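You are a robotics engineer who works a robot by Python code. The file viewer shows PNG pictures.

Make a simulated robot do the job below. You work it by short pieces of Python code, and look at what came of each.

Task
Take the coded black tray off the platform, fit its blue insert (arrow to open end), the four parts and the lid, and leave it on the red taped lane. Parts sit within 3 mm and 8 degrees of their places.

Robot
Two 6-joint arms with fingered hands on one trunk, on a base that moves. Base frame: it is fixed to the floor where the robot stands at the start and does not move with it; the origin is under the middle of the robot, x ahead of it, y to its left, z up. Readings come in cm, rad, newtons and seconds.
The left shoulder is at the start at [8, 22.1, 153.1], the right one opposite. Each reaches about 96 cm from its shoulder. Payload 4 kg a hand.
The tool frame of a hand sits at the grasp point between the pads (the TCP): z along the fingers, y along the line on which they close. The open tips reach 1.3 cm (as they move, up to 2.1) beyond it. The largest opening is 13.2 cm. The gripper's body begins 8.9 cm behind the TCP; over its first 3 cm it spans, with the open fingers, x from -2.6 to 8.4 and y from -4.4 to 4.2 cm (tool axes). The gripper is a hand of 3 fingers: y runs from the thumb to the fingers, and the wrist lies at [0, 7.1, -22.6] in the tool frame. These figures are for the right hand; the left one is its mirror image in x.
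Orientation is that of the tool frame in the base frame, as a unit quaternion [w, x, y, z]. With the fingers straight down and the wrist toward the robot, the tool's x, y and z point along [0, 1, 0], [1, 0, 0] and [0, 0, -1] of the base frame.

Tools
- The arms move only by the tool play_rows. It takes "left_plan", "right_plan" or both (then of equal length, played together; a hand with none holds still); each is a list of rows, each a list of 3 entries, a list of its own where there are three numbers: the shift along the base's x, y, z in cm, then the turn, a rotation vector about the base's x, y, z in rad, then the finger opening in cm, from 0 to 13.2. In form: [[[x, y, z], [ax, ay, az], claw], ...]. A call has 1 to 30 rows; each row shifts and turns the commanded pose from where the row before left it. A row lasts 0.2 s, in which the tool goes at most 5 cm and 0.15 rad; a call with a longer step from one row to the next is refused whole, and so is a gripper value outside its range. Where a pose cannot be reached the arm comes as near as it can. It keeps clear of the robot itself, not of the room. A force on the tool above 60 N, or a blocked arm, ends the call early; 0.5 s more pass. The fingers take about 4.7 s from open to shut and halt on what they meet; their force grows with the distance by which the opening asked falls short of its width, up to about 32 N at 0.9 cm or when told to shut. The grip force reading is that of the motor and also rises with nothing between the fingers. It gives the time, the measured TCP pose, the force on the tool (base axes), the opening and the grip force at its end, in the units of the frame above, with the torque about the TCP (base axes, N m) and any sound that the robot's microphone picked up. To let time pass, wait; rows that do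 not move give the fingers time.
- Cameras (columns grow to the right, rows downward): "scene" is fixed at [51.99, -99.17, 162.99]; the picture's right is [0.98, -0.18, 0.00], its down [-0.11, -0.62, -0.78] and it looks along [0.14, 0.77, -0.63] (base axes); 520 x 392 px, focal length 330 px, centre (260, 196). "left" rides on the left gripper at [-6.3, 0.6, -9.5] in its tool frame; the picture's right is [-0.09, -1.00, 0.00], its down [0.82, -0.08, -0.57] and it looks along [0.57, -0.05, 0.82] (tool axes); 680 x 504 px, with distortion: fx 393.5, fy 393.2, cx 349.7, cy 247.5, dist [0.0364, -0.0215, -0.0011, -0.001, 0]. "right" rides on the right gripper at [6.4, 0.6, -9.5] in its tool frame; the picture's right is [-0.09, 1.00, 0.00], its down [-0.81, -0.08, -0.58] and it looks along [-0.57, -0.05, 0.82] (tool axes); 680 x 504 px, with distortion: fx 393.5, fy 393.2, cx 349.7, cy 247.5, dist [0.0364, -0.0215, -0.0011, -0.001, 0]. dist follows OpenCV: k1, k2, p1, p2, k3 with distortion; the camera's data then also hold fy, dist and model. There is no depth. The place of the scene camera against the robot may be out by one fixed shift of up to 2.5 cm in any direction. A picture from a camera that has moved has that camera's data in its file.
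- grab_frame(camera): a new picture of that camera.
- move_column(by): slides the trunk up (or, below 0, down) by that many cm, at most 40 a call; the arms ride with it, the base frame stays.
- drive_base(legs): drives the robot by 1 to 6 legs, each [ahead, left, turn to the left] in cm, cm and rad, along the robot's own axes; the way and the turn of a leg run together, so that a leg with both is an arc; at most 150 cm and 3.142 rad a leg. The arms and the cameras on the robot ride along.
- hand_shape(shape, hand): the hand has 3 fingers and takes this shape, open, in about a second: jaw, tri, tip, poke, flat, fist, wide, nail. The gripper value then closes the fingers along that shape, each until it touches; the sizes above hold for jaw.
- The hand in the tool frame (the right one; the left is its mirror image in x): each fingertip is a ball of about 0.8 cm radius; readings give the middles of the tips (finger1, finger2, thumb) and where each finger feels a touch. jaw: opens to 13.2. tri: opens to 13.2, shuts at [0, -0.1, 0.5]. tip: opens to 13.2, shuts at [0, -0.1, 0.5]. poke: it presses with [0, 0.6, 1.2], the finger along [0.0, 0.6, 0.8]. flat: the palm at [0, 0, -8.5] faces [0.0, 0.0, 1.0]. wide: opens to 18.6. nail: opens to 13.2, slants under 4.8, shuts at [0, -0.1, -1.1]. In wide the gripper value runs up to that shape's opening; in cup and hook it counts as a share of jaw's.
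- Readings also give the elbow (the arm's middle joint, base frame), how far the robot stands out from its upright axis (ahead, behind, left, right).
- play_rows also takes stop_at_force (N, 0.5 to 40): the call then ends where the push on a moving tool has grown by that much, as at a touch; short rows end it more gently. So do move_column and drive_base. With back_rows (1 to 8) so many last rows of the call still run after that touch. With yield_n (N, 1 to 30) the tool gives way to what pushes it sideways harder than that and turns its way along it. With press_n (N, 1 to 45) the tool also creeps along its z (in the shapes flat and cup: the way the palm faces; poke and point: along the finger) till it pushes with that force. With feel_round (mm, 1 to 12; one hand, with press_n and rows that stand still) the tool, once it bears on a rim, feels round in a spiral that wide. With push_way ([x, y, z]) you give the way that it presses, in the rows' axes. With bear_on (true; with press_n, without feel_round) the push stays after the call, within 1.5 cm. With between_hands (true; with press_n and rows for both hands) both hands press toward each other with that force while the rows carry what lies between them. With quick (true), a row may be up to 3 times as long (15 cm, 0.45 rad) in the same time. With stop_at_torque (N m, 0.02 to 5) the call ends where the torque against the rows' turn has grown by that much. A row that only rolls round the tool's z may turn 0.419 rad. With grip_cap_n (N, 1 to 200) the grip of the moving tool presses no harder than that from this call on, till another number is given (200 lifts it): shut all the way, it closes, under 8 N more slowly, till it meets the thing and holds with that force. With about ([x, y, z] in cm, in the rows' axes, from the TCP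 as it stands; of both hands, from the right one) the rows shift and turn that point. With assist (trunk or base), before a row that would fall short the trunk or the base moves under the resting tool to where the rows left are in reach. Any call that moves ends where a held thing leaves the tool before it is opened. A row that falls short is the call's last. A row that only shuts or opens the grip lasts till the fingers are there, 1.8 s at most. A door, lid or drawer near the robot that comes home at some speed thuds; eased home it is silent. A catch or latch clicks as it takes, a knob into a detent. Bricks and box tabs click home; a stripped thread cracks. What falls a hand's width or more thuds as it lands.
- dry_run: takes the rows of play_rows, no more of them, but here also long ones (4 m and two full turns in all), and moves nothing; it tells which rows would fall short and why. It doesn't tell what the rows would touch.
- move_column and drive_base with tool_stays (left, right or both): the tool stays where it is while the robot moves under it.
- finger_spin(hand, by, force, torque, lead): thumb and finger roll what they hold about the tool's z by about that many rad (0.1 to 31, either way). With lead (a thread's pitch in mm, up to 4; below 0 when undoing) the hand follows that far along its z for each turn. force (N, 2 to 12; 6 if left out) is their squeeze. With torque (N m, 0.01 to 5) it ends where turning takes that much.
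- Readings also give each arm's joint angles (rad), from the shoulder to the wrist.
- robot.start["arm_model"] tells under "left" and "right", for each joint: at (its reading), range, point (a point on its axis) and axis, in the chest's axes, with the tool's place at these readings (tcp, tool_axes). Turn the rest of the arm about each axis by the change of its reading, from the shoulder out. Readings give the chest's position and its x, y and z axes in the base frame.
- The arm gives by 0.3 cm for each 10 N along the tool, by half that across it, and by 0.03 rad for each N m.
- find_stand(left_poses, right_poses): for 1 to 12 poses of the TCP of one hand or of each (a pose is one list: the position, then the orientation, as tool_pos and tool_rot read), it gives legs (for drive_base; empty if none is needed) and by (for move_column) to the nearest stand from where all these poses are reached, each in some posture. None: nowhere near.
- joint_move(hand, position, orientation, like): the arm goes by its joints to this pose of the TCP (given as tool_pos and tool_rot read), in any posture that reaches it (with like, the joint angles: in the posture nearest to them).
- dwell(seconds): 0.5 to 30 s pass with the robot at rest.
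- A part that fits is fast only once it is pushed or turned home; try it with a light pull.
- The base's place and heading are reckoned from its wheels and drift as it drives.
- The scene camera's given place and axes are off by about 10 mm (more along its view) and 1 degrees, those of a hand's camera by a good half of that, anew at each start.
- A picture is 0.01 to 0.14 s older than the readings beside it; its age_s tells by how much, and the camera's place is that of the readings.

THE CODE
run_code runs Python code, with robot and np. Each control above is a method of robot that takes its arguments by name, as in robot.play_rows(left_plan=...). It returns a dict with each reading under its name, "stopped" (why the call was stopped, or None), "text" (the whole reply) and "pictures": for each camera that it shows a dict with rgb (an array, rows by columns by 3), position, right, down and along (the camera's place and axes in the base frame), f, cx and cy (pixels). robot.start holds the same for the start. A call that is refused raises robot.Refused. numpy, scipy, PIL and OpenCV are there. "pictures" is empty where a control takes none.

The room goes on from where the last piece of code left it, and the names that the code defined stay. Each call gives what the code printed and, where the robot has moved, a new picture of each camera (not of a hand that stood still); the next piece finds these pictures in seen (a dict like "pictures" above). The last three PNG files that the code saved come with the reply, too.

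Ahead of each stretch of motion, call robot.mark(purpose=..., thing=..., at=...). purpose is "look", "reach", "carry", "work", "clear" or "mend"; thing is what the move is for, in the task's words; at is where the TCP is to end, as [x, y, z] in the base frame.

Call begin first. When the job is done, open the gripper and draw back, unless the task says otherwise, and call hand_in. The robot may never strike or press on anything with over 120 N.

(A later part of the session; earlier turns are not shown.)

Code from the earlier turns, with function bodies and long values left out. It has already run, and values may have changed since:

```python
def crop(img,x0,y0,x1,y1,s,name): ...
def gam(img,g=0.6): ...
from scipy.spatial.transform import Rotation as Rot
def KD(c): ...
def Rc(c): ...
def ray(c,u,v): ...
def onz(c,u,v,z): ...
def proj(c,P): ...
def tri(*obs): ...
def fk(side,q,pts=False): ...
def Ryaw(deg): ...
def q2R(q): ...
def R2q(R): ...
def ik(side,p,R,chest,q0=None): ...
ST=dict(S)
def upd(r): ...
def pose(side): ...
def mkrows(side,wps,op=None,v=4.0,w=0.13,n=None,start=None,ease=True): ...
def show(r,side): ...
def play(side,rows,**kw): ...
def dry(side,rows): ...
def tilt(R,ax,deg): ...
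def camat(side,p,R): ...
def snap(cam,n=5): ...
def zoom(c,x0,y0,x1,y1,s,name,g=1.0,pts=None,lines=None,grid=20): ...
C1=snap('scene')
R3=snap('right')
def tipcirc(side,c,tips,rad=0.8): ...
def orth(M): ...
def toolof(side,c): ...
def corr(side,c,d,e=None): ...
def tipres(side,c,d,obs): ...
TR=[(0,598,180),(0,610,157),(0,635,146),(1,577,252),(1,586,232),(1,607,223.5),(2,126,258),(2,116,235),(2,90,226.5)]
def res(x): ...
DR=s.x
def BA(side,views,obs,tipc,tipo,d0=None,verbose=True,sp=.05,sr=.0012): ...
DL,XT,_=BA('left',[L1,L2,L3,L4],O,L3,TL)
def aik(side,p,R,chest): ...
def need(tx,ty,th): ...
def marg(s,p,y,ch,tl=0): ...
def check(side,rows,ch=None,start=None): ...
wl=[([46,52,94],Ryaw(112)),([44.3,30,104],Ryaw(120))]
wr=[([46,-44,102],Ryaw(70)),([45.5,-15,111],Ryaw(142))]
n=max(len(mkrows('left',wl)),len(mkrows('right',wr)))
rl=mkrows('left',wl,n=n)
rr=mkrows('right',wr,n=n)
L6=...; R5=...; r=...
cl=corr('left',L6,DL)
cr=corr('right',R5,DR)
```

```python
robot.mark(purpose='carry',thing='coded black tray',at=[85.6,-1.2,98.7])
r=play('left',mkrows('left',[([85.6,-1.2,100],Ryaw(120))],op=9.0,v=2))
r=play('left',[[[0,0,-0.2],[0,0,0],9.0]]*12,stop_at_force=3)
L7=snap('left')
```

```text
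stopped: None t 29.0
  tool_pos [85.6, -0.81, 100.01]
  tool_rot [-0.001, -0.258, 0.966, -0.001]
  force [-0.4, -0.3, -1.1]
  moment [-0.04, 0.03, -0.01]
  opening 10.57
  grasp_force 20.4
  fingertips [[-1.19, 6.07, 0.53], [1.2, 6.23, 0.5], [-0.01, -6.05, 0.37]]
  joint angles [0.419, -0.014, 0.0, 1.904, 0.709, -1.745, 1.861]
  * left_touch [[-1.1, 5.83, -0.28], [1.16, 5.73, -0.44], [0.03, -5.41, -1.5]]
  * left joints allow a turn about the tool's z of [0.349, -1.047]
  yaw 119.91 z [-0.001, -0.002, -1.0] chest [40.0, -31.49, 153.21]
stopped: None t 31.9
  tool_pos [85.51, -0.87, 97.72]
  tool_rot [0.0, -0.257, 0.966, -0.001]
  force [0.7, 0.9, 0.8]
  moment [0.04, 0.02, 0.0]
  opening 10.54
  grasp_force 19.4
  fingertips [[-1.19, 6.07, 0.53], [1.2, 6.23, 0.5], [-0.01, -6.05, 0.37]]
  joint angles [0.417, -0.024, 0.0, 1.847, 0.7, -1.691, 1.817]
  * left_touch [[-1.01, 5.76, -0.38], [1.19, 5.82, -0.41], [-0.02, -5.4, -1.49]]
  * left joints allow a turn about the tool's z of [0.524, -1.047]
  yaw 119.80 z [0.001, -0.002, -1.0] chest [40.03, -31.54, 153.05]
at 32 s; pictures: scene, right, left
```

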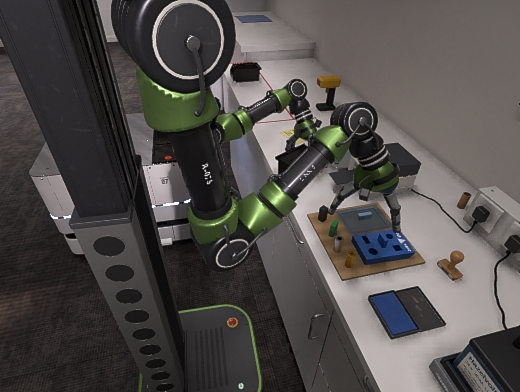

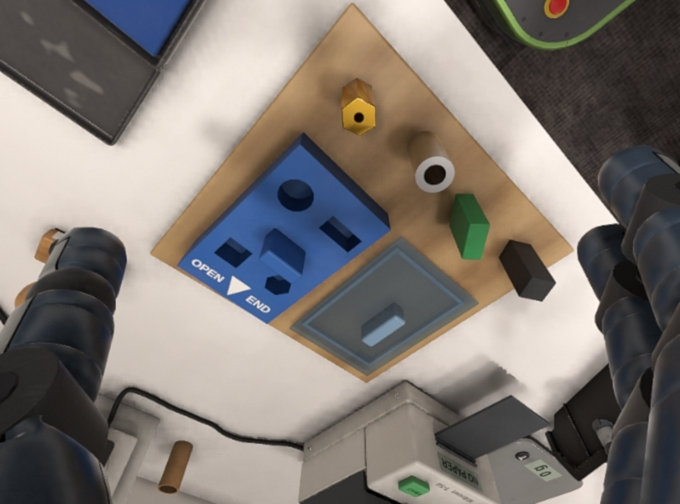

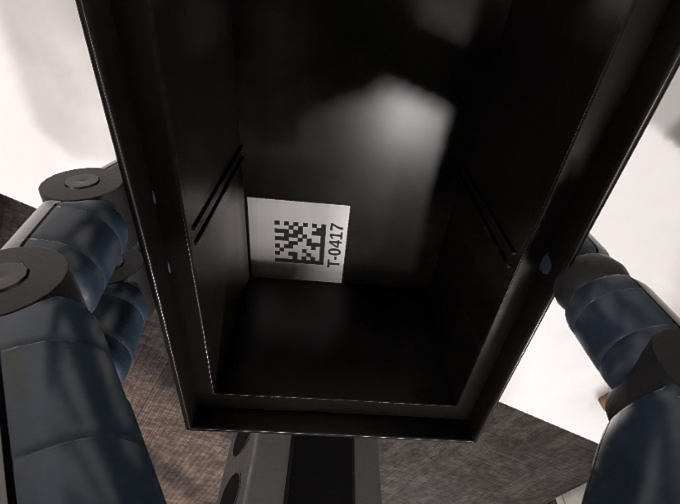

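```python
r=upd(robot.dwell(seconds=0.5));show(r,'left');print(r['right_tool_pos'])
f=r.get('left_mean force',r['left_force'])
if f[2]<0.0:
    r=play('left',[[[0,0,-0.12],[0,0,0],9.0]]*10,stop_at_force=2.5)
L7=snap('left');R6=snap('right');TRAYSET=pose('left')
```

```text
stopped: None t 32.4
  tool_pos [85.51, -0.88, 97.71]
  tool_rot [0.0, -0.257, 0.966, -0.001]
  force [0.2, 1.6, 1.9]
  moment [0.01, 0.0, -0.04]
  opening 10.53
  grasp_force 19.7
  fingertips [[-1.19, 6.07, 0.53], [1.2, 6.23, 0.5], [-0.01, -6.05, 0.37]]
  joint angles [0.415, -0.024, 0.0, 1.847, 0.7, -1.691, 1.817]
  * left_mean force [0.5, 0.31, 1.75]
  * left_touch [[-1.07, 5.7, -0.43], [1.24, 5.79, -0.42], [-0.05, -5.46, -1.46]]
  * right_mean force [-0.59, -0.17, -0.07]
  yaw 119.80 z [0.001, -0.002, -1.0] chest [40.04, -31.52, 153.05]
[85.17, -46.88, 110.83]
at 32 s; pictures: scene
```

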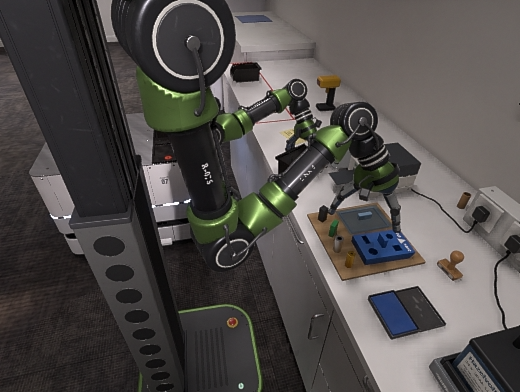

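```python
robot.mark(purpose='clear',thing='coded black tray',at=[90,20,110])
r=play('left',[[[0,0,0],[0,0,0],13.2]])
L8=snap('left')
p,R=pose('left')
rows=mkrows('left',[(p+[0,0,5.5],R),([87,6,108],Ryaw(135)),([90,20,110],Ryaw(163))],v=3.5);check('left',rows)
r=play('left',rows)
L9=snap('left');R7=snap('right')
zoom(L9,0,0,680,504,2,'a.png',0.6)
```

```text
stopped: None t 33.6
  tool_pos [85.4, -0.9, 97.63]
  tool_rot [0.0, -0.257, 0.966, -0.002]
  force [0.0, -0.3, -0.1]
  moment [-0.01, -0.02, -0.05]
  opening 13.18
  grasp_force 0.1
  fingertips [[-1.19, 7.49, 0.49], [1.21, 7.41, 0.55], [0.03, -7.48, 0.53]]
  joint angles [0.417, -0.024, 0.0, 1.847, 0.702, -1.691, 1.815]
  * left_mean force [0.23, 0.6, 0.75]
  * right_mean force [0.02, 0.01, 0.09]
  * left joints allow a turn about the tool's z of [0.524, -1.047]
  yaw 119.80 z [0.001, -0.004, -1.0] chest [40.05, -31.52, 153.05]
left 10 [0.28 0.21 0.2  0.18 0.18 0.21 0.24 0.28 0.32 0.35]
stopped: None t 37.0
  tool_pos [90.24, 19.98, 109.94]
  tool_rot [0.0, -0.595, 0.803, 0.0]
  force [0.0, -0.2, 0.0]
  moment [0.0, -0.01, -0.01]
  opening 13.14
  grasp_force 0.0
  fingertips [[-1.22, 7.35, 0.59], [1.21, 7.41, 0.55], [-0.04, -7.58, 0.38]]
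  joint angles [0.733, 0.328, 0.0, 1.766, 0.586, -1.658, 2.306]
  * left joints allow a turn about the tool's z of [0.698, -0.698]
  yaw 163.07 z [0.0, 0.0, -1.0] chest [40.01, -31.34, 152.99]
at 37 s; pictures: scene, left, a.png
```

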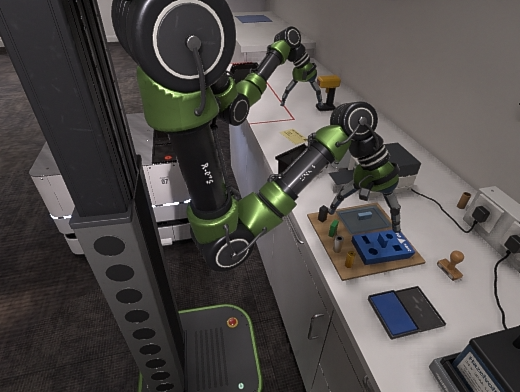

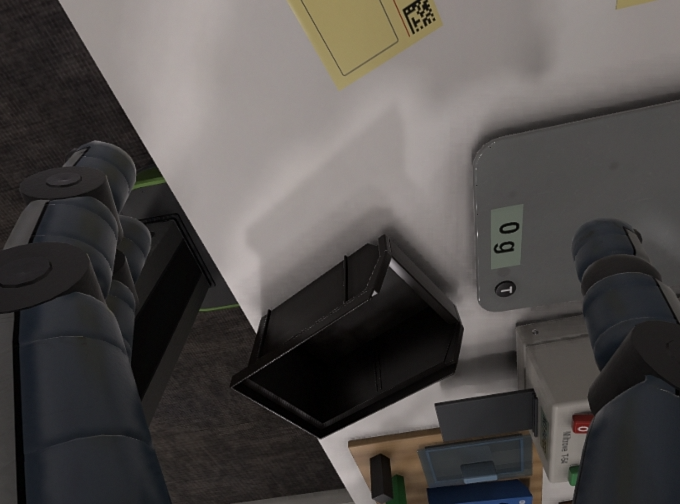

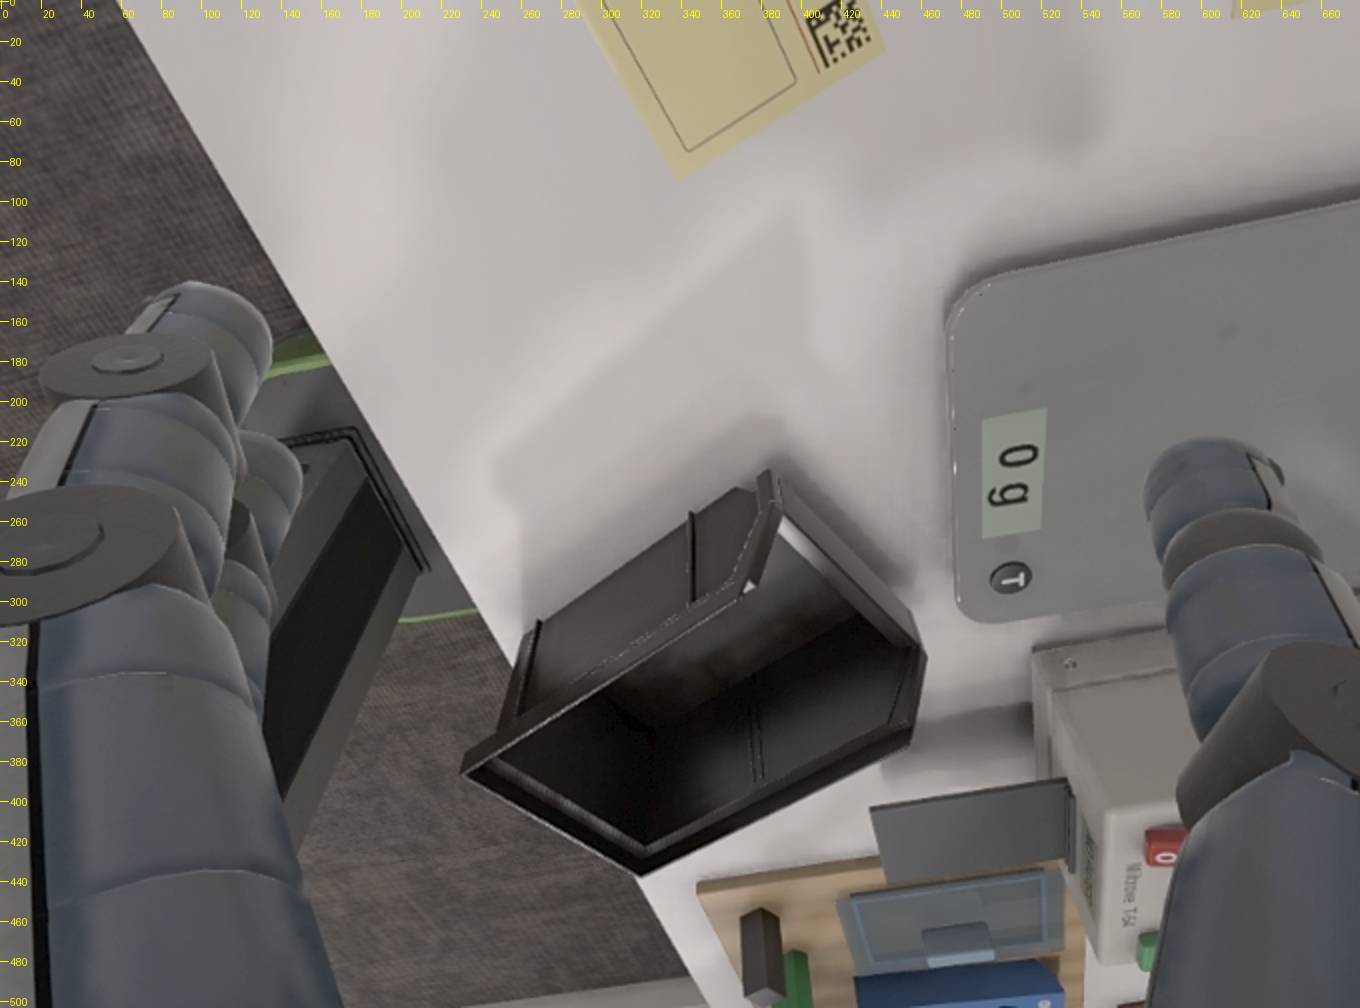

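```python
cr=corr('right',R7,DR);fin=onz(cr,281,265.5,96.2);print(fin,[onz(cr,u,v,93.8) for u,v in ((302,144),(390,227.5),(267,323),(177,265))])
robot.mark(purpose='reach',thing='blue insert',at=[fin[0],fin[1],95.5])
rows=mkrows('right',[([91,-44.8,106.5],Ryaw(162))],v=3);check('right',rows)
r=play('right',rows);R8=snap('right')
rows=mkrows('right',[([fin[0],fin[1],101.5],Ryaw(180.5))],v=3,op=9);check('right',rows)
r=play('right',rows);R9=snap('right')
zoom(R7,140,0,590,400,3,'a.png',0.8);zoom(R8,0,0,680,504,2,'b.png',0.8);zoom(R9,0,0,680,504,2,'c.png',0.8)
```

```text
[ 97.19 -41.79  96.2 ] [array([ 89.96, -46.63,  93.8 ]), array([ 89.92, -37.48,  93.8 ]), array([104.86, -37.29,  93.8 ]), array([104.99, -46.68,  93.8 ])]
right 4 [0.3  0.39 0.42 0.37]
stopped: None t 38.8
  tool_pos [90.94, -44.92, 106.45]
  tool_rot [-0.001, -0.585, 0.811, 0.0]
  force [0.3, -0.6, 0.3]
  moment [0.02, 0.0, 0.04]
  opening 13.18
  grasp_force 0.0
  fingertips [[1.12, 7.42, 0.56], [-1.19, 7.39, 0.5], [0.0, -7.51, 0.47]]
  joint angles [-0.295, 0.065, 0.0, 2.009, -0.377, -1.477, -2.615]
  * right joints allow a turn about the tool's z of [1.047, -0.349]
  yaw 161.61 z [-0.002, -0.001, -1.0] chest [40.04, -31.33, 152.99]
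right 4 [0.34 0.26 0.16 0.11]
stopped: None t 40.4
  tool_pos [97.2, -41.92, 101.64]
  tool_rot [0.0, 0.712, -0.702, 0.0]
  force [-0.5, -0.2, 0.3]
  moment [-0.04, -0.01, 0.01]
  opening 9.06
  grasp_force 0.1
  fingertips [[1.13, 5.24, 0.59], [-1.16, 5.25, 0.57], [-0.01, -5.42, 0.42]]
  joint angles [-0.271, 0.175, 0.0, 1.726, -0.171, -1.22, -2.889]
  * right joints allow a turn about the tool's z of [1.571, 0.0]
  yaw -179.19 z [0.0, -0.0, -1.0] chest [40.05, -31.32, 152.99]
at 40 s; pictures: scene, right, a.png, b.png, c.png
```

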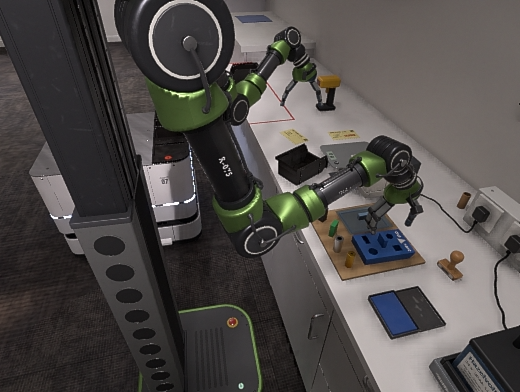

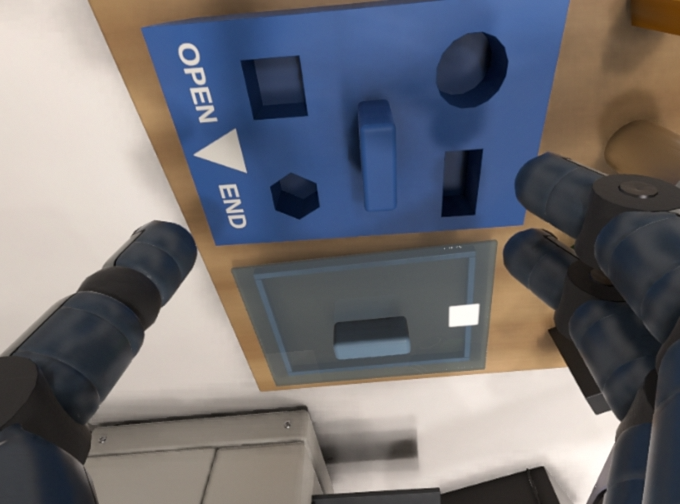

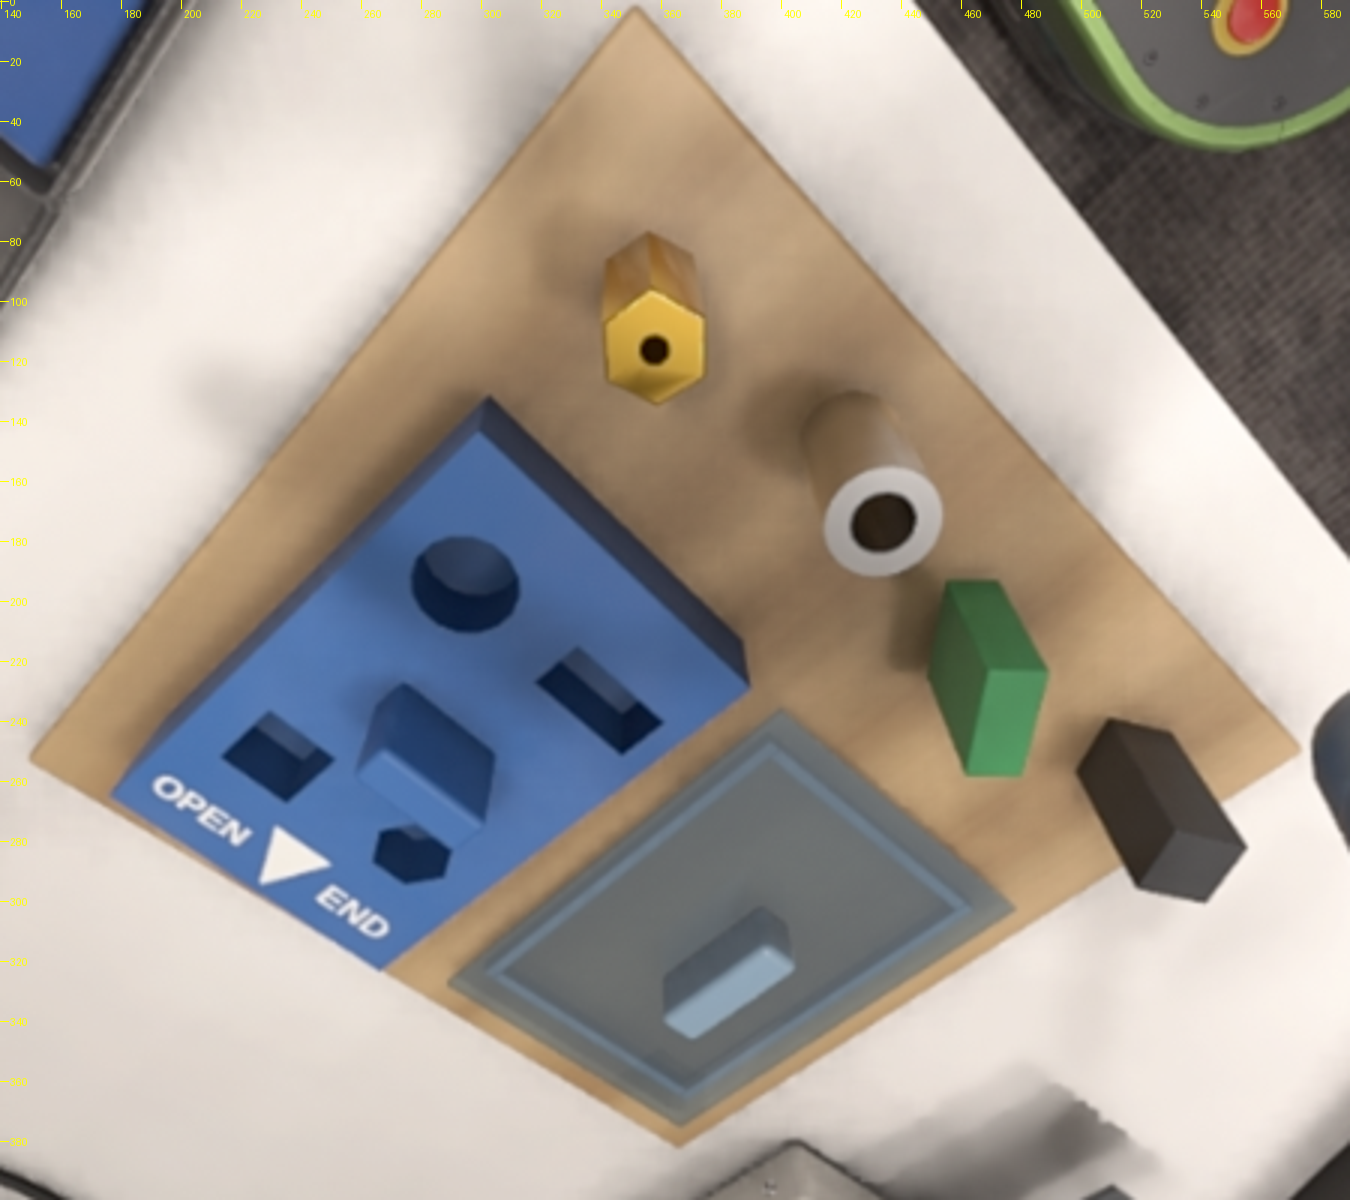

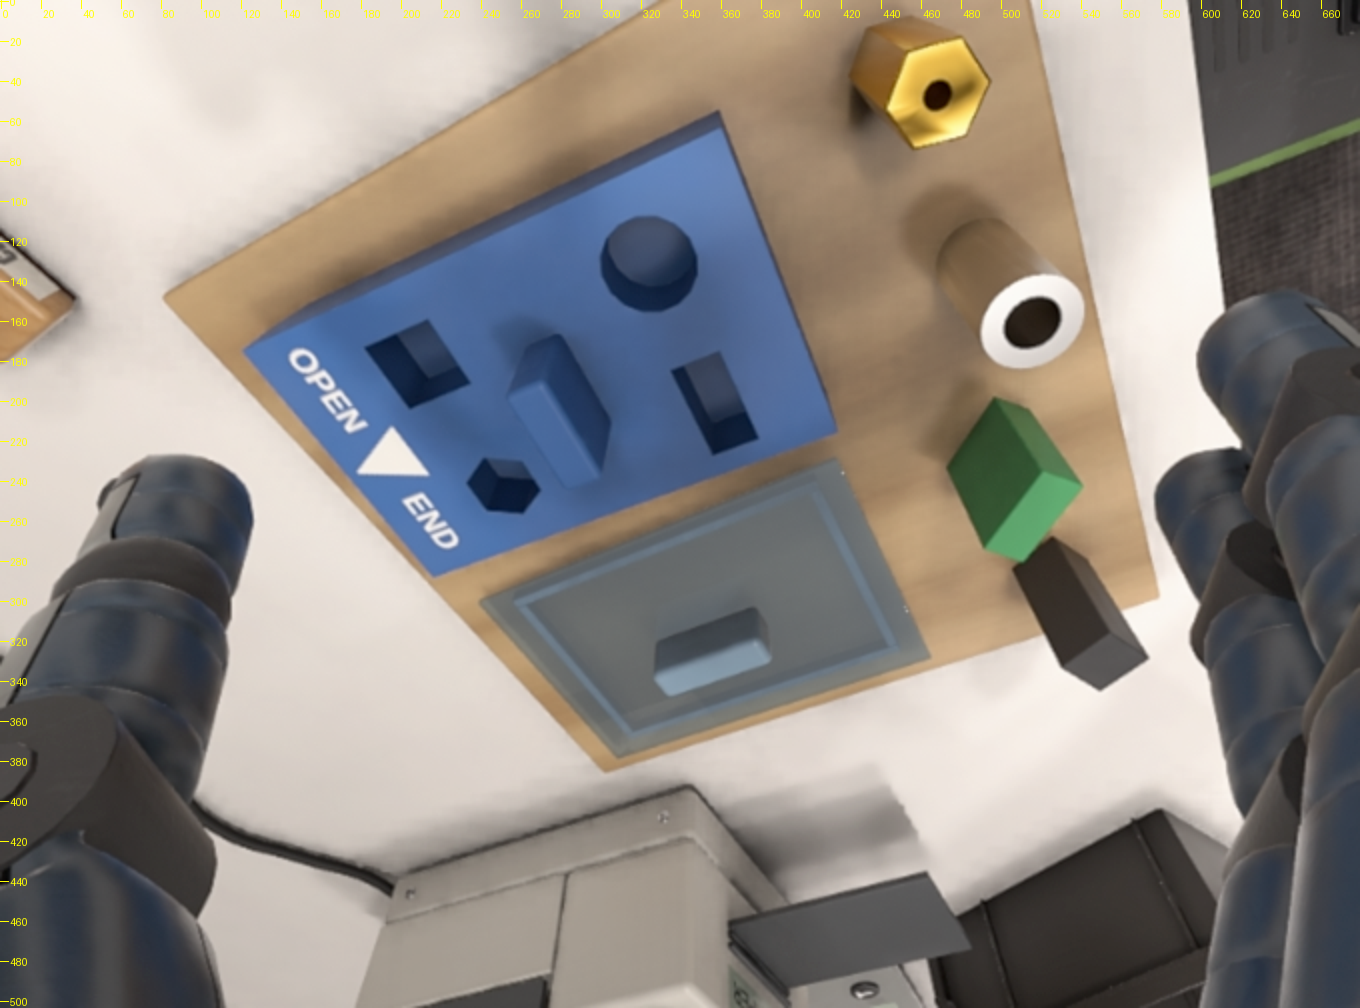

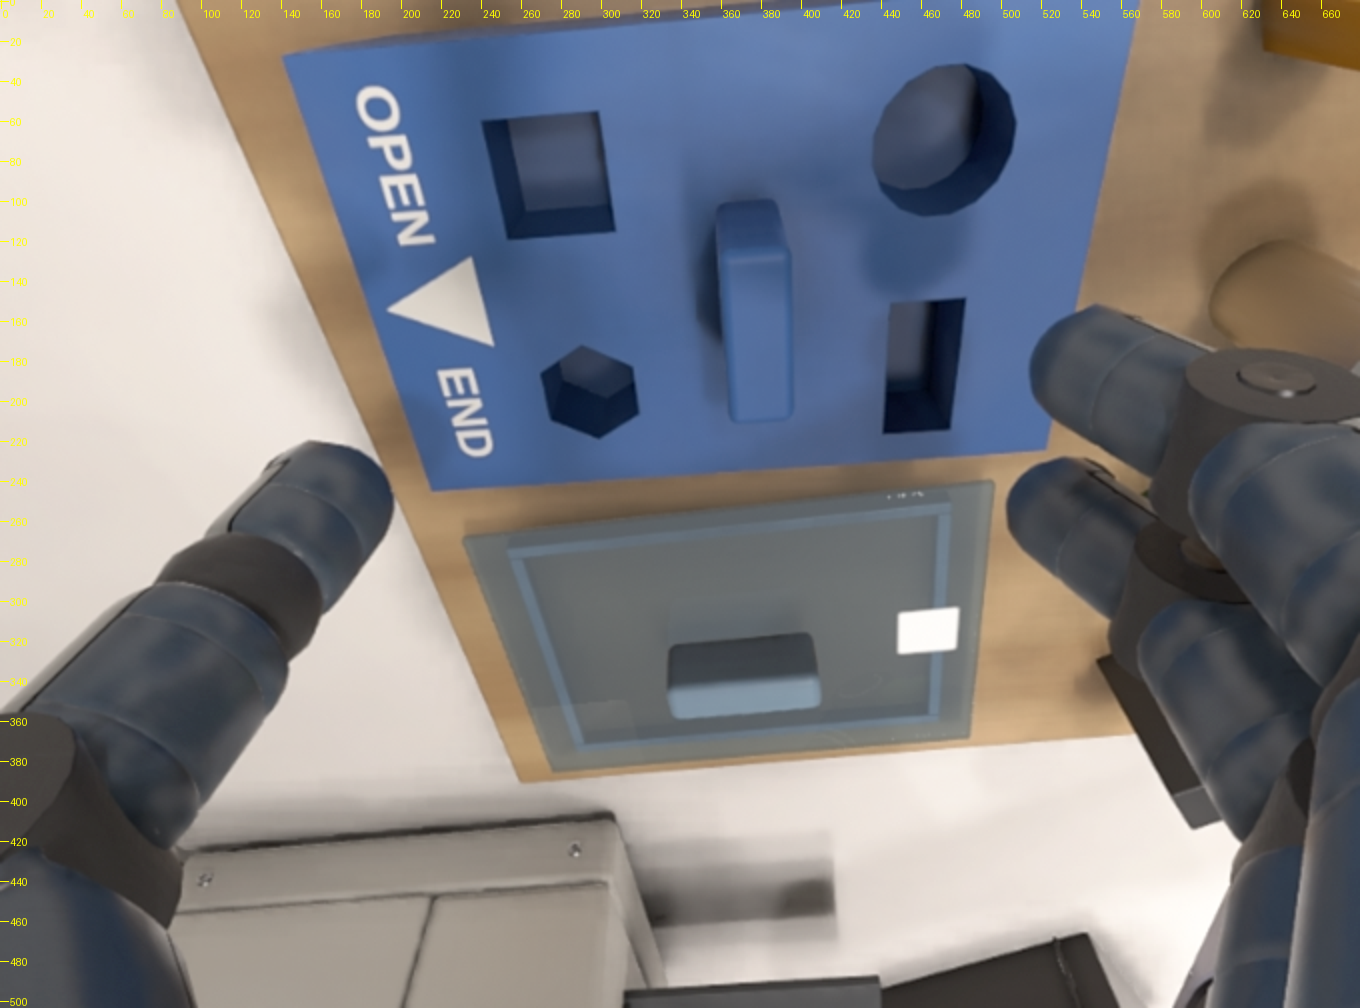

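```python
Z={'i_br':((477,432),(720,126),None),'i_bl':((750,687),(837,432),(1046,450)),'i_fl':((382,971),(434,576),(431,491)),'i_fr':((110,795),(243,351),(283,57)),
'arr0':((259,885),(357,472),(387,310)),'arr1':((276,825),(392,427),(471,256)),'arr2':((331,863),(429,476),(494,347)),
'sq0':((222,755),(366,348),(482,121)),'sq1':((270,710),(428,320),(599,111)),'sq2':((334,759),(470,383),(616,231)),'sq3':((287,802),(410,408),(508,240)),
'sl0':((537,683),(672,370),(890,303)),'sl1':((578,646),(720,351),(966,298)),'sl2':((663,721),(759,438),(950,429)),'sl3':((623,754),(714,454),(883,434)),
'hx0':(None,(486,457),(583,345)),'hx1':((451,850),(523,460),(633,366)),'hx2':((445,876),(540,489),(639,413)),'hx3':((407,884),(523,513),(599,438)),'hx4':((373,860),(486,511),(551,420)),'hx5':((379,829),(468,483),(541,374)),
'b1':((1301,748),(1160,597),None),'b2':((680,1147),(606,772),(520,783)),'b3':((28,759),(163,297),None),
'l_br':((782,708),(838,459),(994,480)),'l_bl':((1016,909),(931,657),(970,738)),'l_fl':((681,1127),(619,758),(553,772)),'l_fr':((446,984),(480,602),(463,537)),
'brass':((654.5,350),(937,95),None),'steel':((883.5,522),(1032.5,322),None),
'g0':((988,671),(1042,456),None),'g1':((1047,670),(1082,485),None),'g2':((1023,776),(1023,563),None),'g3':((967,776),(984,545),None),'g0b':((946,580),(996,397),None),'g3b':((928,675),(947,467),None),
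'k0':((1176,829),(1109,631),None),'k1':((1247,847),(1148,657),None),'k2':((1206,902),(1100,690),(1194,829)),'k3':((1138,887),(1062,667),(1174,795)),'k0b':((1111,718),(1053,537),None),'k3b':((1076,771),(1013,570),(1097,661)),
'h0':((653,289),(962,37),None),'h1':((703,320),(990,81),None),'h2':((705,376),(966,136),None),'h3':((657,405),(915,149),None),'h4':((608,379),(886,108),None),'h5':((605,321),(908,52),None),'h0b':((650,231),(913,15),None),
'scr1':(None,(663,817),(575,850)),'scr2':(None,(410,893),(205,880)),'tray':(None,(1162,809),(1088,933))}
OR={}
for k,(a,b,c) in Z.items():
    o={}
    if a:o[0]=(140+a[0]/3-.5,a[1]/3-.5)
    if b:o[1]=(b[0]/2-.5,b[1]/2-.5)
    if c:o[2]=(c[0]/2-.5,c[1]/2-.5)
    OR[k]=o
DR,XR,ER=BA('right',[R7,R8,R9],OR,R3,TR);print(ER)
```

```text
[-0.15 -0.1   0.69] [-0.27  0.   -0.19] cost 241.75984152873752 295
  i_br [ 89.69 -47.05  95.09]
  i_bl [ 89.67 -38.01  94.99]
  i_fl [104.06 -37.83  94.79]
  i_fr [104.   -46.93  94.93]
  arr0 [103.55 -42.48  95.13]
  arr1 [101.64 -43.39  95.02]
  arr2 [101.61 -41.53  95.1 ]
  sq0 [100.9  -45.7   94.84]
  sq1 [ 98.77 -45.74  94.99]
  sq2 [ 98.76 -43.7   95.06]
  sq3 [100.89 -43.62  94.88]
  sl0 [ 93.39 -41.74  94.86]
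  sl1 [ 91.9  -41.78  94.95]
  sl2 [ 91.89 -38.74  94.98]
  sl3 [ 93.37 -38.68  94.9 ]
  hx0 [ 99.81 -41.31  94.83]
  hx1 [ 98.83 -40.71  94.8 ]
  hx2 [ 98.75 -39.87  95.35]
  hx3 [ 99.61 -39.61  95.81]
  hx4 [100.71 -39.81  95.23]
  hx5 [100.9  -40.6   94.58]
  b1 [ 80.72 -24.57  92.54]
  b2 [105.45 -22.97  92.42]
  b3 [106.7  -48.79  92.6 ]
  l_br [ 90.05 -36.02  93.29]
  l_bl [ 89.51 -25.73  93.46]
  l_fl [103.7  -24.9   93.44]
  l_fr [104.25 -35.33  93.45]
  brass [ 85.33 -46.23  97.38]
  steel [ 84.33 -40.41  97.16]
  g0 [ 84.68 -35.96  96.72]
  g1 [ 83.86 -34.89  96.97]
  g2 [ 85.87 -32.73  97.01]
  g3 [ 86.8  -33.69  96.91]
  g0b [ 84.78 -35.9   92.83]
  g3b [ 86.8  -33.73  92.61]
  k0 [ 83.99 -29.2   97.38]
  k1 [ 83.03 -27.59  97.44]
  k2 [ 84.62 -26.73  97.56]
  k3 [ 85.59 -28.35  97.56]
  k0b [ 83.98 -29.13  92.55]
  k3b [ 85.62 -28.31  92.71]
  h0 [ 84.63 -47.02  97.29]
  h1 [ 84.31 -46.06  97.43]
  h2 [ 84.96 -45.24  97.41]
  h3 [ 85.99 -45.43  97.4 ]
  h4 [ 86.33 -46.42  97.35]
  h5 [ 85.65 -47.19  97.26]
  h0b [ 84.6  -47.05  92.83]
  scr1 [103.68 -20.31  93.59]
  scr2 [118.09 -19.81  93.79]
  tray [81.71 -8.86 91.86]
[[-0.01 -0.02 -0.04  0.    0.   -0.  ]
 [-0.    0.    0.06 -0.    0.   -0.  ]
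 [ 0.01  0.01 -0.01 -0.   -0.    0.  ]]
at 40 s; pictures: none, as the robot has not moved
```

```python
for k in range(6): OR['hx%d'%k].pop(0,None)
for k,a in {'hx2':(451,850),'hx3':(445,876),'hx4':(407,884),'hx5':(373,860),'hx0':(379,829)}.items(): OR[k][0]=(140+a[0]/3-.5,a[1]/3-.5)
DR,XR,ER=BA('right',[R7,R8,R9],OR,R3,TR,verbose=False)
V=[corr('right',c,DR,e) for c,e in zip((R7,R8,R9),ER)]
zi=np.mean([XR[k][2] for k in XR if k[:2] in('i_','ar','sq','sl','hx')]);print('insert top',zi,'board',[XR[k][2] for k in ('b1','b2','b3')])
IN={k:np.mean([onz(V[i],*uv,zi) for i,uv in OR[k].items()],0) for k in XR if k[:2] in('i_','ar','sq','sl','hx')}
for k in IN: print(k,IN[k])
h=lambda a:(a[0]/2-.5,a[1]/2-.5);t3=lambda a:(140+a[0]/3-.5,a[1]/3-.5)
for a,b,c in zip(((357,772),(384,748),(484,824),(458,848)),((509,395),(545,380),(602,474),(568,490)),((720,255),(791,252),(794,418),(730,422))): print(tri((V[0],*t3(a)),(V[1],*h(b)),(V[2],*h(c))))
print('fin base',[onz(V[2],*h(a),zi) for a in ((716,203),(778,200))],onz(V[0],*t3((404,682)),zi),onz(V[0],*t3((496,757)),zi))
rp=np.array([onz(V[2],*h(a),zi)[:2] for a in ((966,64),(1016,124),(990,192),(927,215),(872,155),(898,88))])
def circ(P):
    A=np.c_[2*P,np.ones(len(P))];s=np.linalg.lstsq(A,(P**2).sum(1),rcond=None)[0];return s[:2],np.sqrt(s[2]+s[:2]@s[:2])
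print('round',circ(rp))
o,d=ray(V[2],*h((526,209)));P=IN['sq3'];t=(P[:2]-o[:2])@d[:2]/(d[:2]@d[:2]);print('pocket floor',o+t*d)
o,d=ray(V[1],*h((427,375)));t=(P[:2]-o[:2])@d[:2]/(d[:2]@d[:2]);print('pocket floor',o+t*d)
cl=corr('left',L9,DL);print('in L9',proj(cl,[XR[k] for k in ('b1','l_bl','l_fl','i_bl','i_fl')])*2+1)
```

```text
[-0.15 -0.12  0.69] [-0.24  0.05 -0.17] cost 41.108927693713554 295
insert top 94.92176325094944 board [np.float64(92.55580836068954), np.float64(92.38873864648252), np.float64(92.56046476156936)]
i_br [ 89.71 -47.02  94.92]
i_bl [ 89.66 -37.98  94.92]
i_fl [103.95 -37.92  94.92]
i_fr [103.99 -46.94  94.92]
arr0 [103.68 -42.41  94.92]
arr1 [101.69 -43.36  94.92]
arr2 [101.69 -41.48  94.92]
sq0 [100.84 -45.71  94.92]
sq1 [ 98.79 -45.72  94.92]
sq2 [ 98.8  -43.66  94.92]
sq3 [100.86 -43.65  94.92]
sl0 [ 93.38 -41.75  94.92]
sl1 [ 91.89 -41.76  94.92]
sl2 [ 91.89 -38.71  94.92]
sl3 [ 93.35 -38.7   94.92]
hx0 [ 99.78 -41.37  94.92]
hx1 [ 98.79 -40.81  94.92]
hx2 [ 98.87 -39.64  94.92]
hx3 [ 99.8  -39.07  94.92]
hx4 [100.81 -39.61  94.92]
hx5 [100.78 -40.77  94.92]
(array([ 96.8 , -43.92,  97.58]), [0.02, 0.03, 0.01])
(array([ 95.67, -43.99,  97.81]), [0.03, 0.03, 0.03])
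(array([ 95.65, -40.99,  97.86]), [0.01, 0.03, 0.04])
(array([ 96.81, -40.81,  97.63]), [0.0, 0.01, 0.01])
fin base [array([ 96.82, -44.02,  94.92]), array([ 95.65, -43.99,  94.92])] [ 95.73 -43.97  94.92] [ 95.77 -40.87  94.92]
round (array([ 92.65, -44.73]), np.float64(1.2839479636948787))
pocket floor [100.88 -43.67  92.95]
pocket floor [100.9  -43.73  92.88]
in L9 [[ 696.36  901.26]
 [ 833.35  909.22]
 [1060.99  877.56]
 [ 856.5  1017.58]
 [1063.02  993.42]]
at 40 s; pictures: none, as the robot has not moved
```

```python
print(toolof('right',R9)[0],ER[2])
robot.mark(purpose='reach',thing='blue insert',at=[96.25,-42.47,96.8])
p0=(toolof('right',R9)[0]+pose('right')[0])/2
rows=mkrows('right',[([96.25,-42.47,96.8],Ryaw(180.3))],v=0.9,op=3.4,start=(p0,pose('right')[1]));check('right',rows)
r=play('right',rows);R10=snap('right');C6=snap('scene');print(toolof('right',R10)[0])
cr=corr('right',R10,DR)
zoom(R10,0,0,680,504,2,'a.png',0.8,pts=proj(cr,list(IN.values())),lines=tipcirc('right',cr,R10['tips']));zoom(C6,340,150,440,280,8,'b.png',0.7)
```

```text
[ 97.18 -41.95 101.52] [ 0.01  0.01 -0.01 -0.   -0.    0.  ]
right 7 [0.11 0.11 0.11 0.12 0.12 0.13 0.13]
stopped: None t 42.3
  tool_pos [96.07, -42.42, 96.76]
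  tool_rot [0.002, 0.71, -0.704, 0.0]
  force [-0.6, 0.7, 1.5]
  moment [-0.02, 0.02, 0.0]
  opening 3.34
  grasp_force 0.0
  fingertips [[1.15, 2.47, 0.48], [-1.24, 2.49, 0.47], [-0.08, -2.47, 0.34]]
  joint angles [-0.267, 0.127, 0.0, 1.644, -0.183, -1.098, -2.861]
  * right joints allow a turn about the tool's z of [1.745, 0.0]
  yaw -179.51 z [-0.003, -0.003, -1.0] chest [40.05, -31.32, 152.99]
[ 96.16 -42.36  96.78]
at 42 s; pictures: scene, right, a.png, b.png
```

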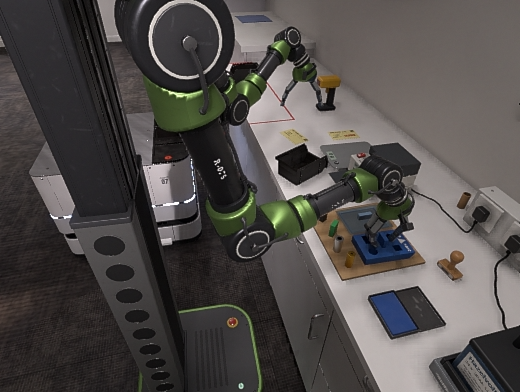

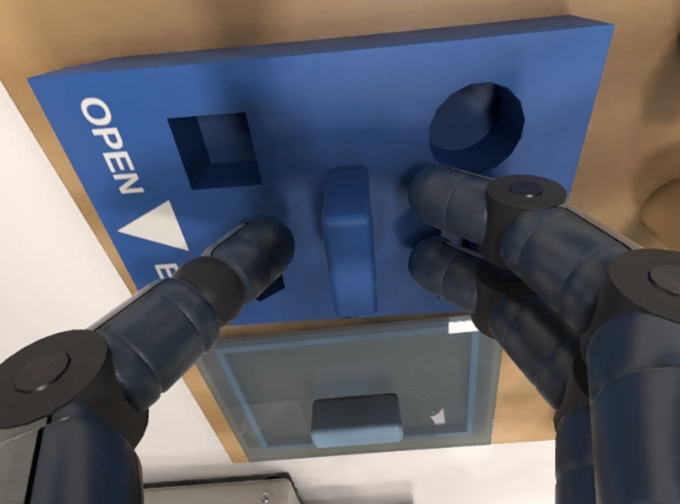

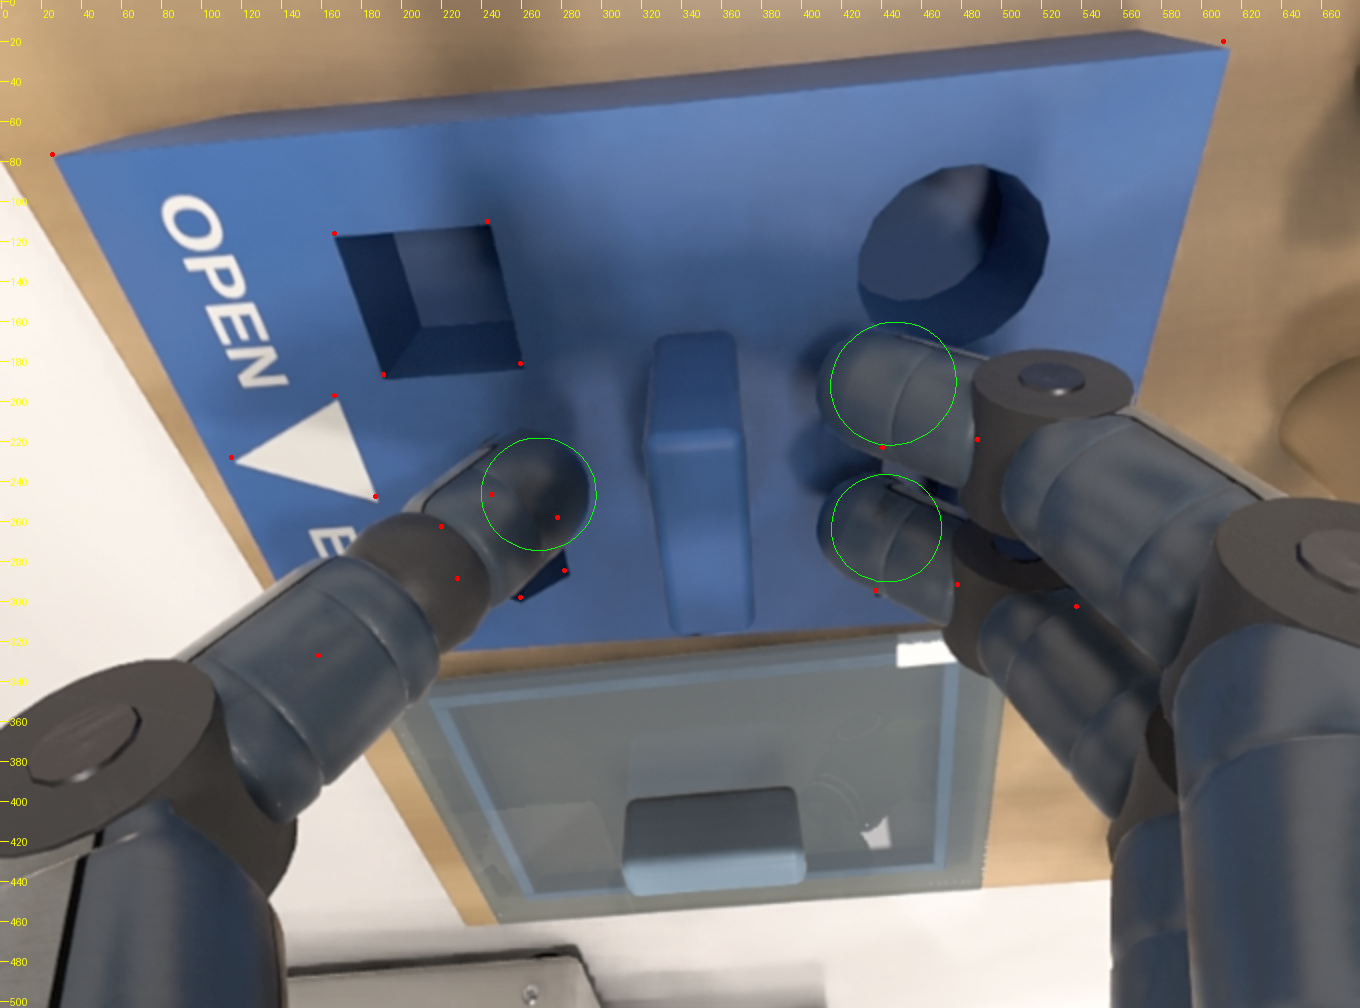

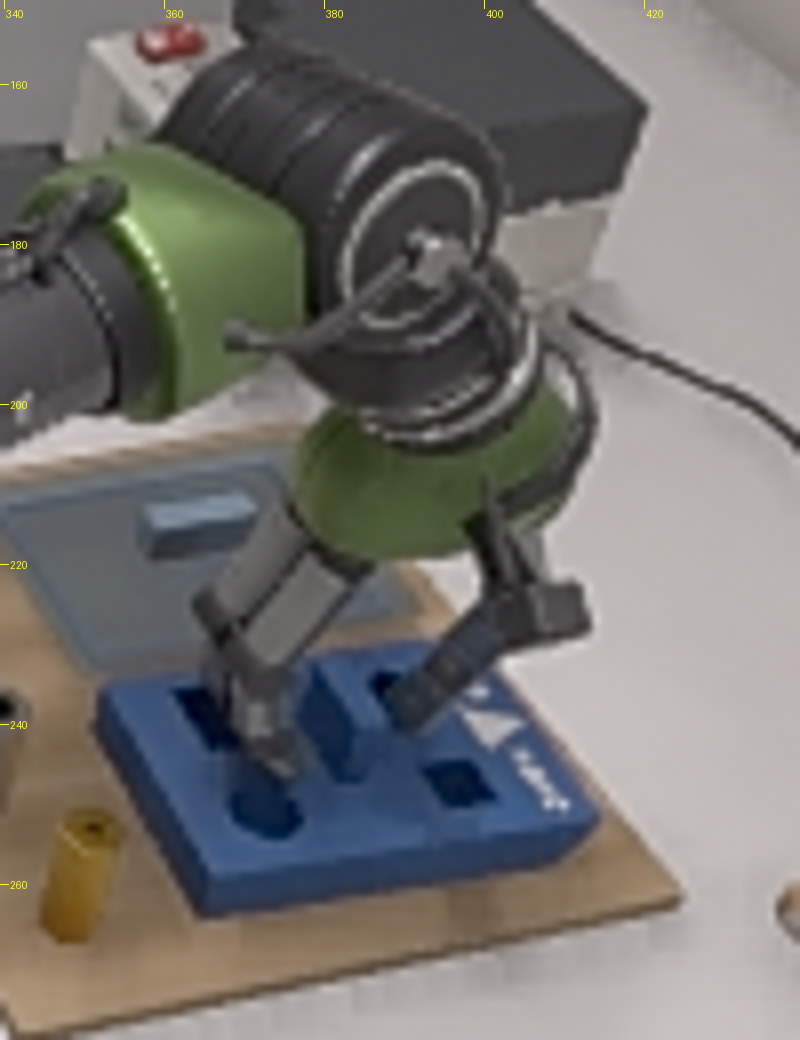

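```python
r=play('right',[[[0,0,0],[0,0,0],0]]*2,grip_cap_n=15);R11=snap('right');print(toolof('right',R11)[0])
cr=corr('right',R11,DR)
zoom(R11,0,0,680,504,2,'a.png',0.8,pts=proj(cr,list(IN.values())),lines=tipcirc('right',cr,R11['tips']))
```

```text
stopped: None t 44.2
  tool_pos [96.06, -42.42, 96.74]
  tool_rot [0.002, 0.71, -0.704, 0.0]
  force [0.0, -0.5, -0.9]
  moment [-0.01, 0.04, -0.04]
  opening 0.89
  grasp_force 15.2
  fingertips [[1.21, 1.15, 0.46], [-1.21, 1.22, 0.46], [-0.02, -1.19, 0.32]]
  joint angles [-0.267, 0.127, 0.0, 1.644, -0.183, -1.098, -2.861]
  * left_mean force [0.41, -0.03, -0.05]
  * right_mean force [-0.17, -0.02, 0.16]
  * right_touch [[1.22, 0.66, 0.43], [-1.07, 0.59, 0.54], [-0.04, -0.58, 0.24]]
  * right joints allow a turn about the tool's z of [1.745, 0.0]
  yaw -179.51 z [-0.003, -0.003, -1.0] chest [40.17, -31.43, 153.13]
[ 96.15 -42.36  96.76]
at 44 s; pictures: scene, right, a.png
```

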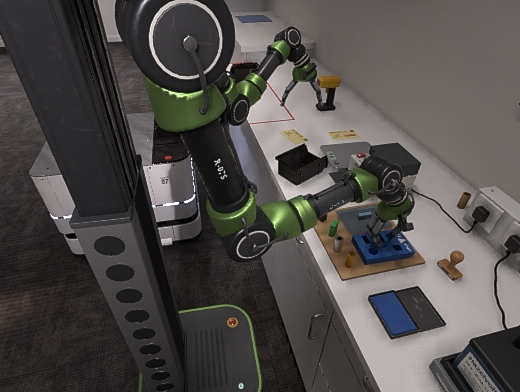

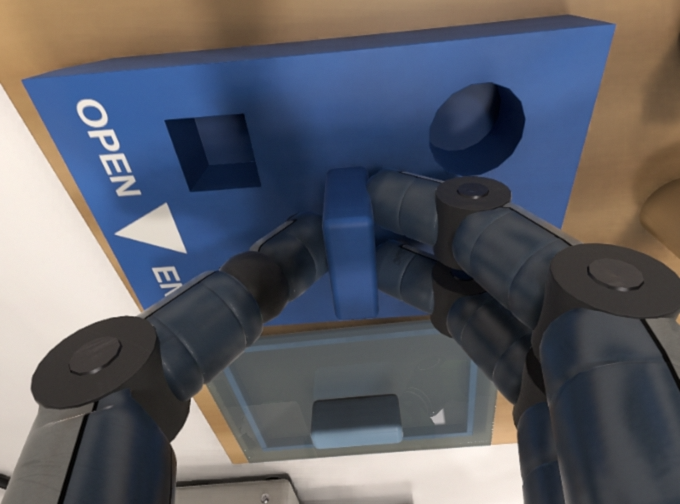

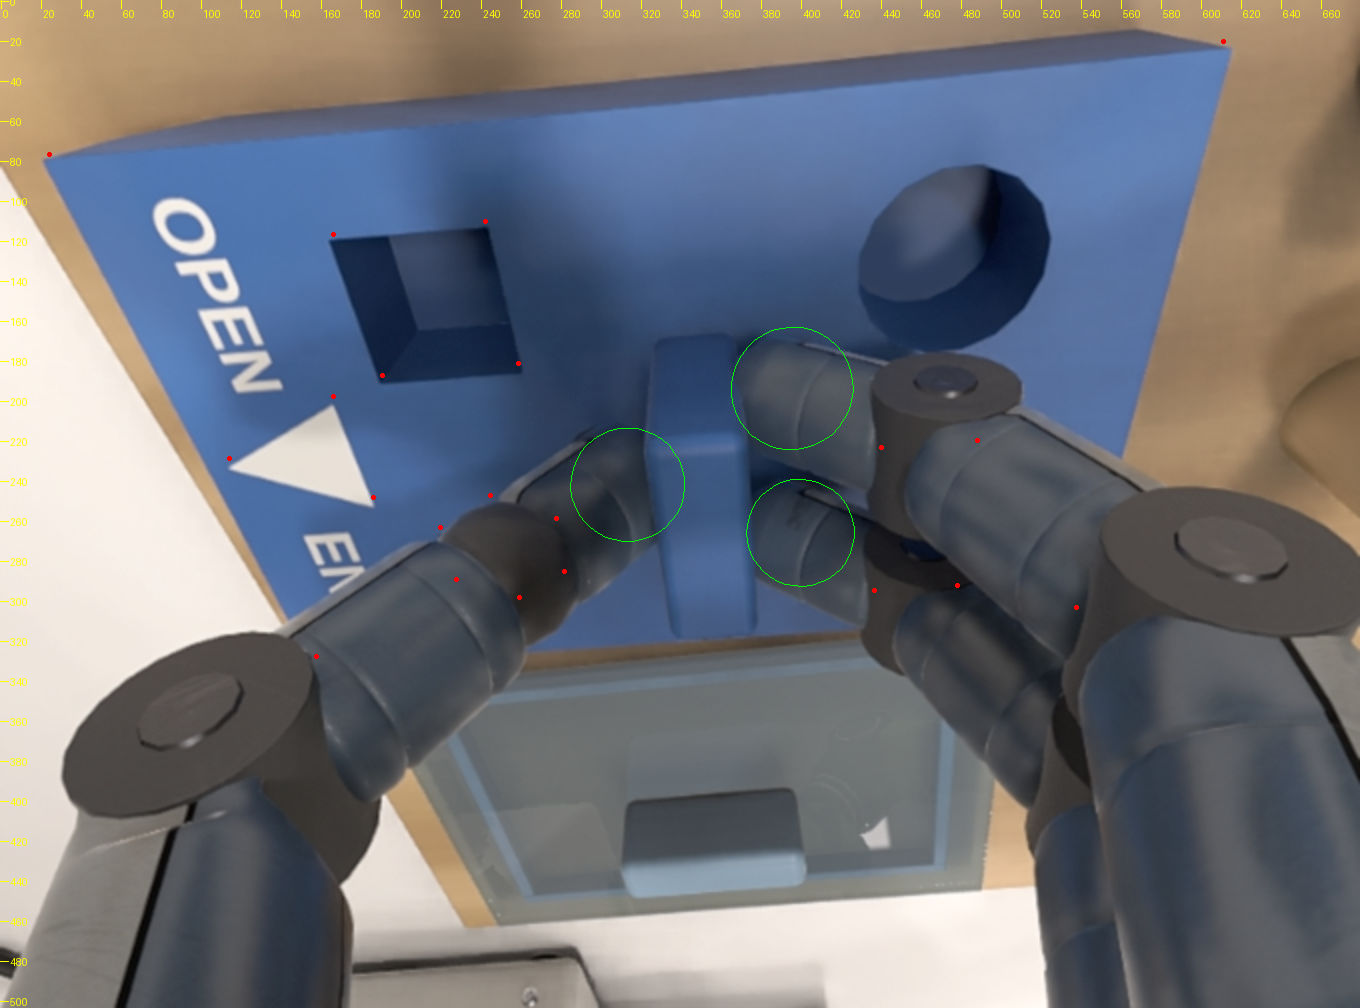

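```python
robot.mark(purpose='carry',thing='blue insert',at=[85,-1.3,96.5])
p,R=pose('right')
r=play('right',mkrows('right',[(p+[0,0,2.5],R),(p+[-0.5,1.5,6],R)],v=2));R12=snap('right')
IM={'i_br':(-6.56,-4.515,0),'i_bl':(-6.56,4.515,0),'i_fl':(7.72,4.515,0),'i_fr':(7.72,-4.515,0),'arr0':(7.43,0,0),'arr1':(5.44,-.94,0),'arr2':(5.44,.94,0),
'sq0':(4.59,-3.27,0),'sq1':(2.53,-3.27,0),'sq2':(2.53,-1.21,0),'sq3':(4.59,-1.21,0),'sl0':(-2.87,.73,0),'sl1':(-4.35,.73,0),'sl2':(-4.35,3.78,0),'sl3':(-2.87,3.78,0),'i_brb':(-6.56,-4.515,-2.42),'sq3b':(4.59,-1.21,-2.0)}
zoom(R12,0,0,680,504,2,'a.png',0.8)
cr=corr('right',R11,DR);pt,Rt=toolof('right',R11)
def intool(c,side,u,v,x):
    pt,Rt=toolof(side,c);o,d=ray(corr(side,c,DR if side=='right' else DL),u,v);o=Rt.T@(o-pt);d=Rt.T@d;return o+d*(x-o[0])/d[0]
for n,u,v,x in (('f dist',473,191,2.1),('f dist edge',511,195,2.05),('f prox',615,272,2.4),('f prox edge',550,270,2.3),('th prox',95,355,1.2),('th edge',31,385,1.1),('th dist',253,275,0.8)): print(n,intool(R11,'right',u,v,x))
```

```text
stopped: None t 45.6
  tool_pos [95.59, -41.07, 102.72]
  tool_rot [0.002, 0.71, -0.704, 0.0]
  force [-0.1, 0.7, -0.6]
  moment [0.01, -0.01, 0.01]
  opening 0.84
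  grasp_force 15.7
  fingertips [[1.21, 1.15, 0.46], [-1.21, 1.22, 0.46], [-0.02, -1.19, 0.32]]
  joint angles [-0.302, 0.148, 0.0, 1.792, -0.194, -1.271, -2.859]
  * right_touch [[1.19, 0.68, 0.44], [-1.04, 0.65, 0.56], [-0.04, -0.62, 0.42]]
  * right joints allow a turn about the tool's z of [1.396, 0.0]
  yaw -179.51 z [-0.003, -0.003, -1.0] chest [40.16, -31.41, 153.13]
f dist [ 2.1   2.75 -1.25]
f dist edge [ 2.05  3.48 -1.46]
f prox [ 2.4   3.85 -4.49]
f prox edge [ 2.3   3.1  -4.24]
th prox [ 1.2  -4.33 -4.33]
th edge [ 1.1  -5.19 -4.79]
th dist [ 0.8  -2.19 -1.94]
at 46 s; pictures: scene, right, a.png
```

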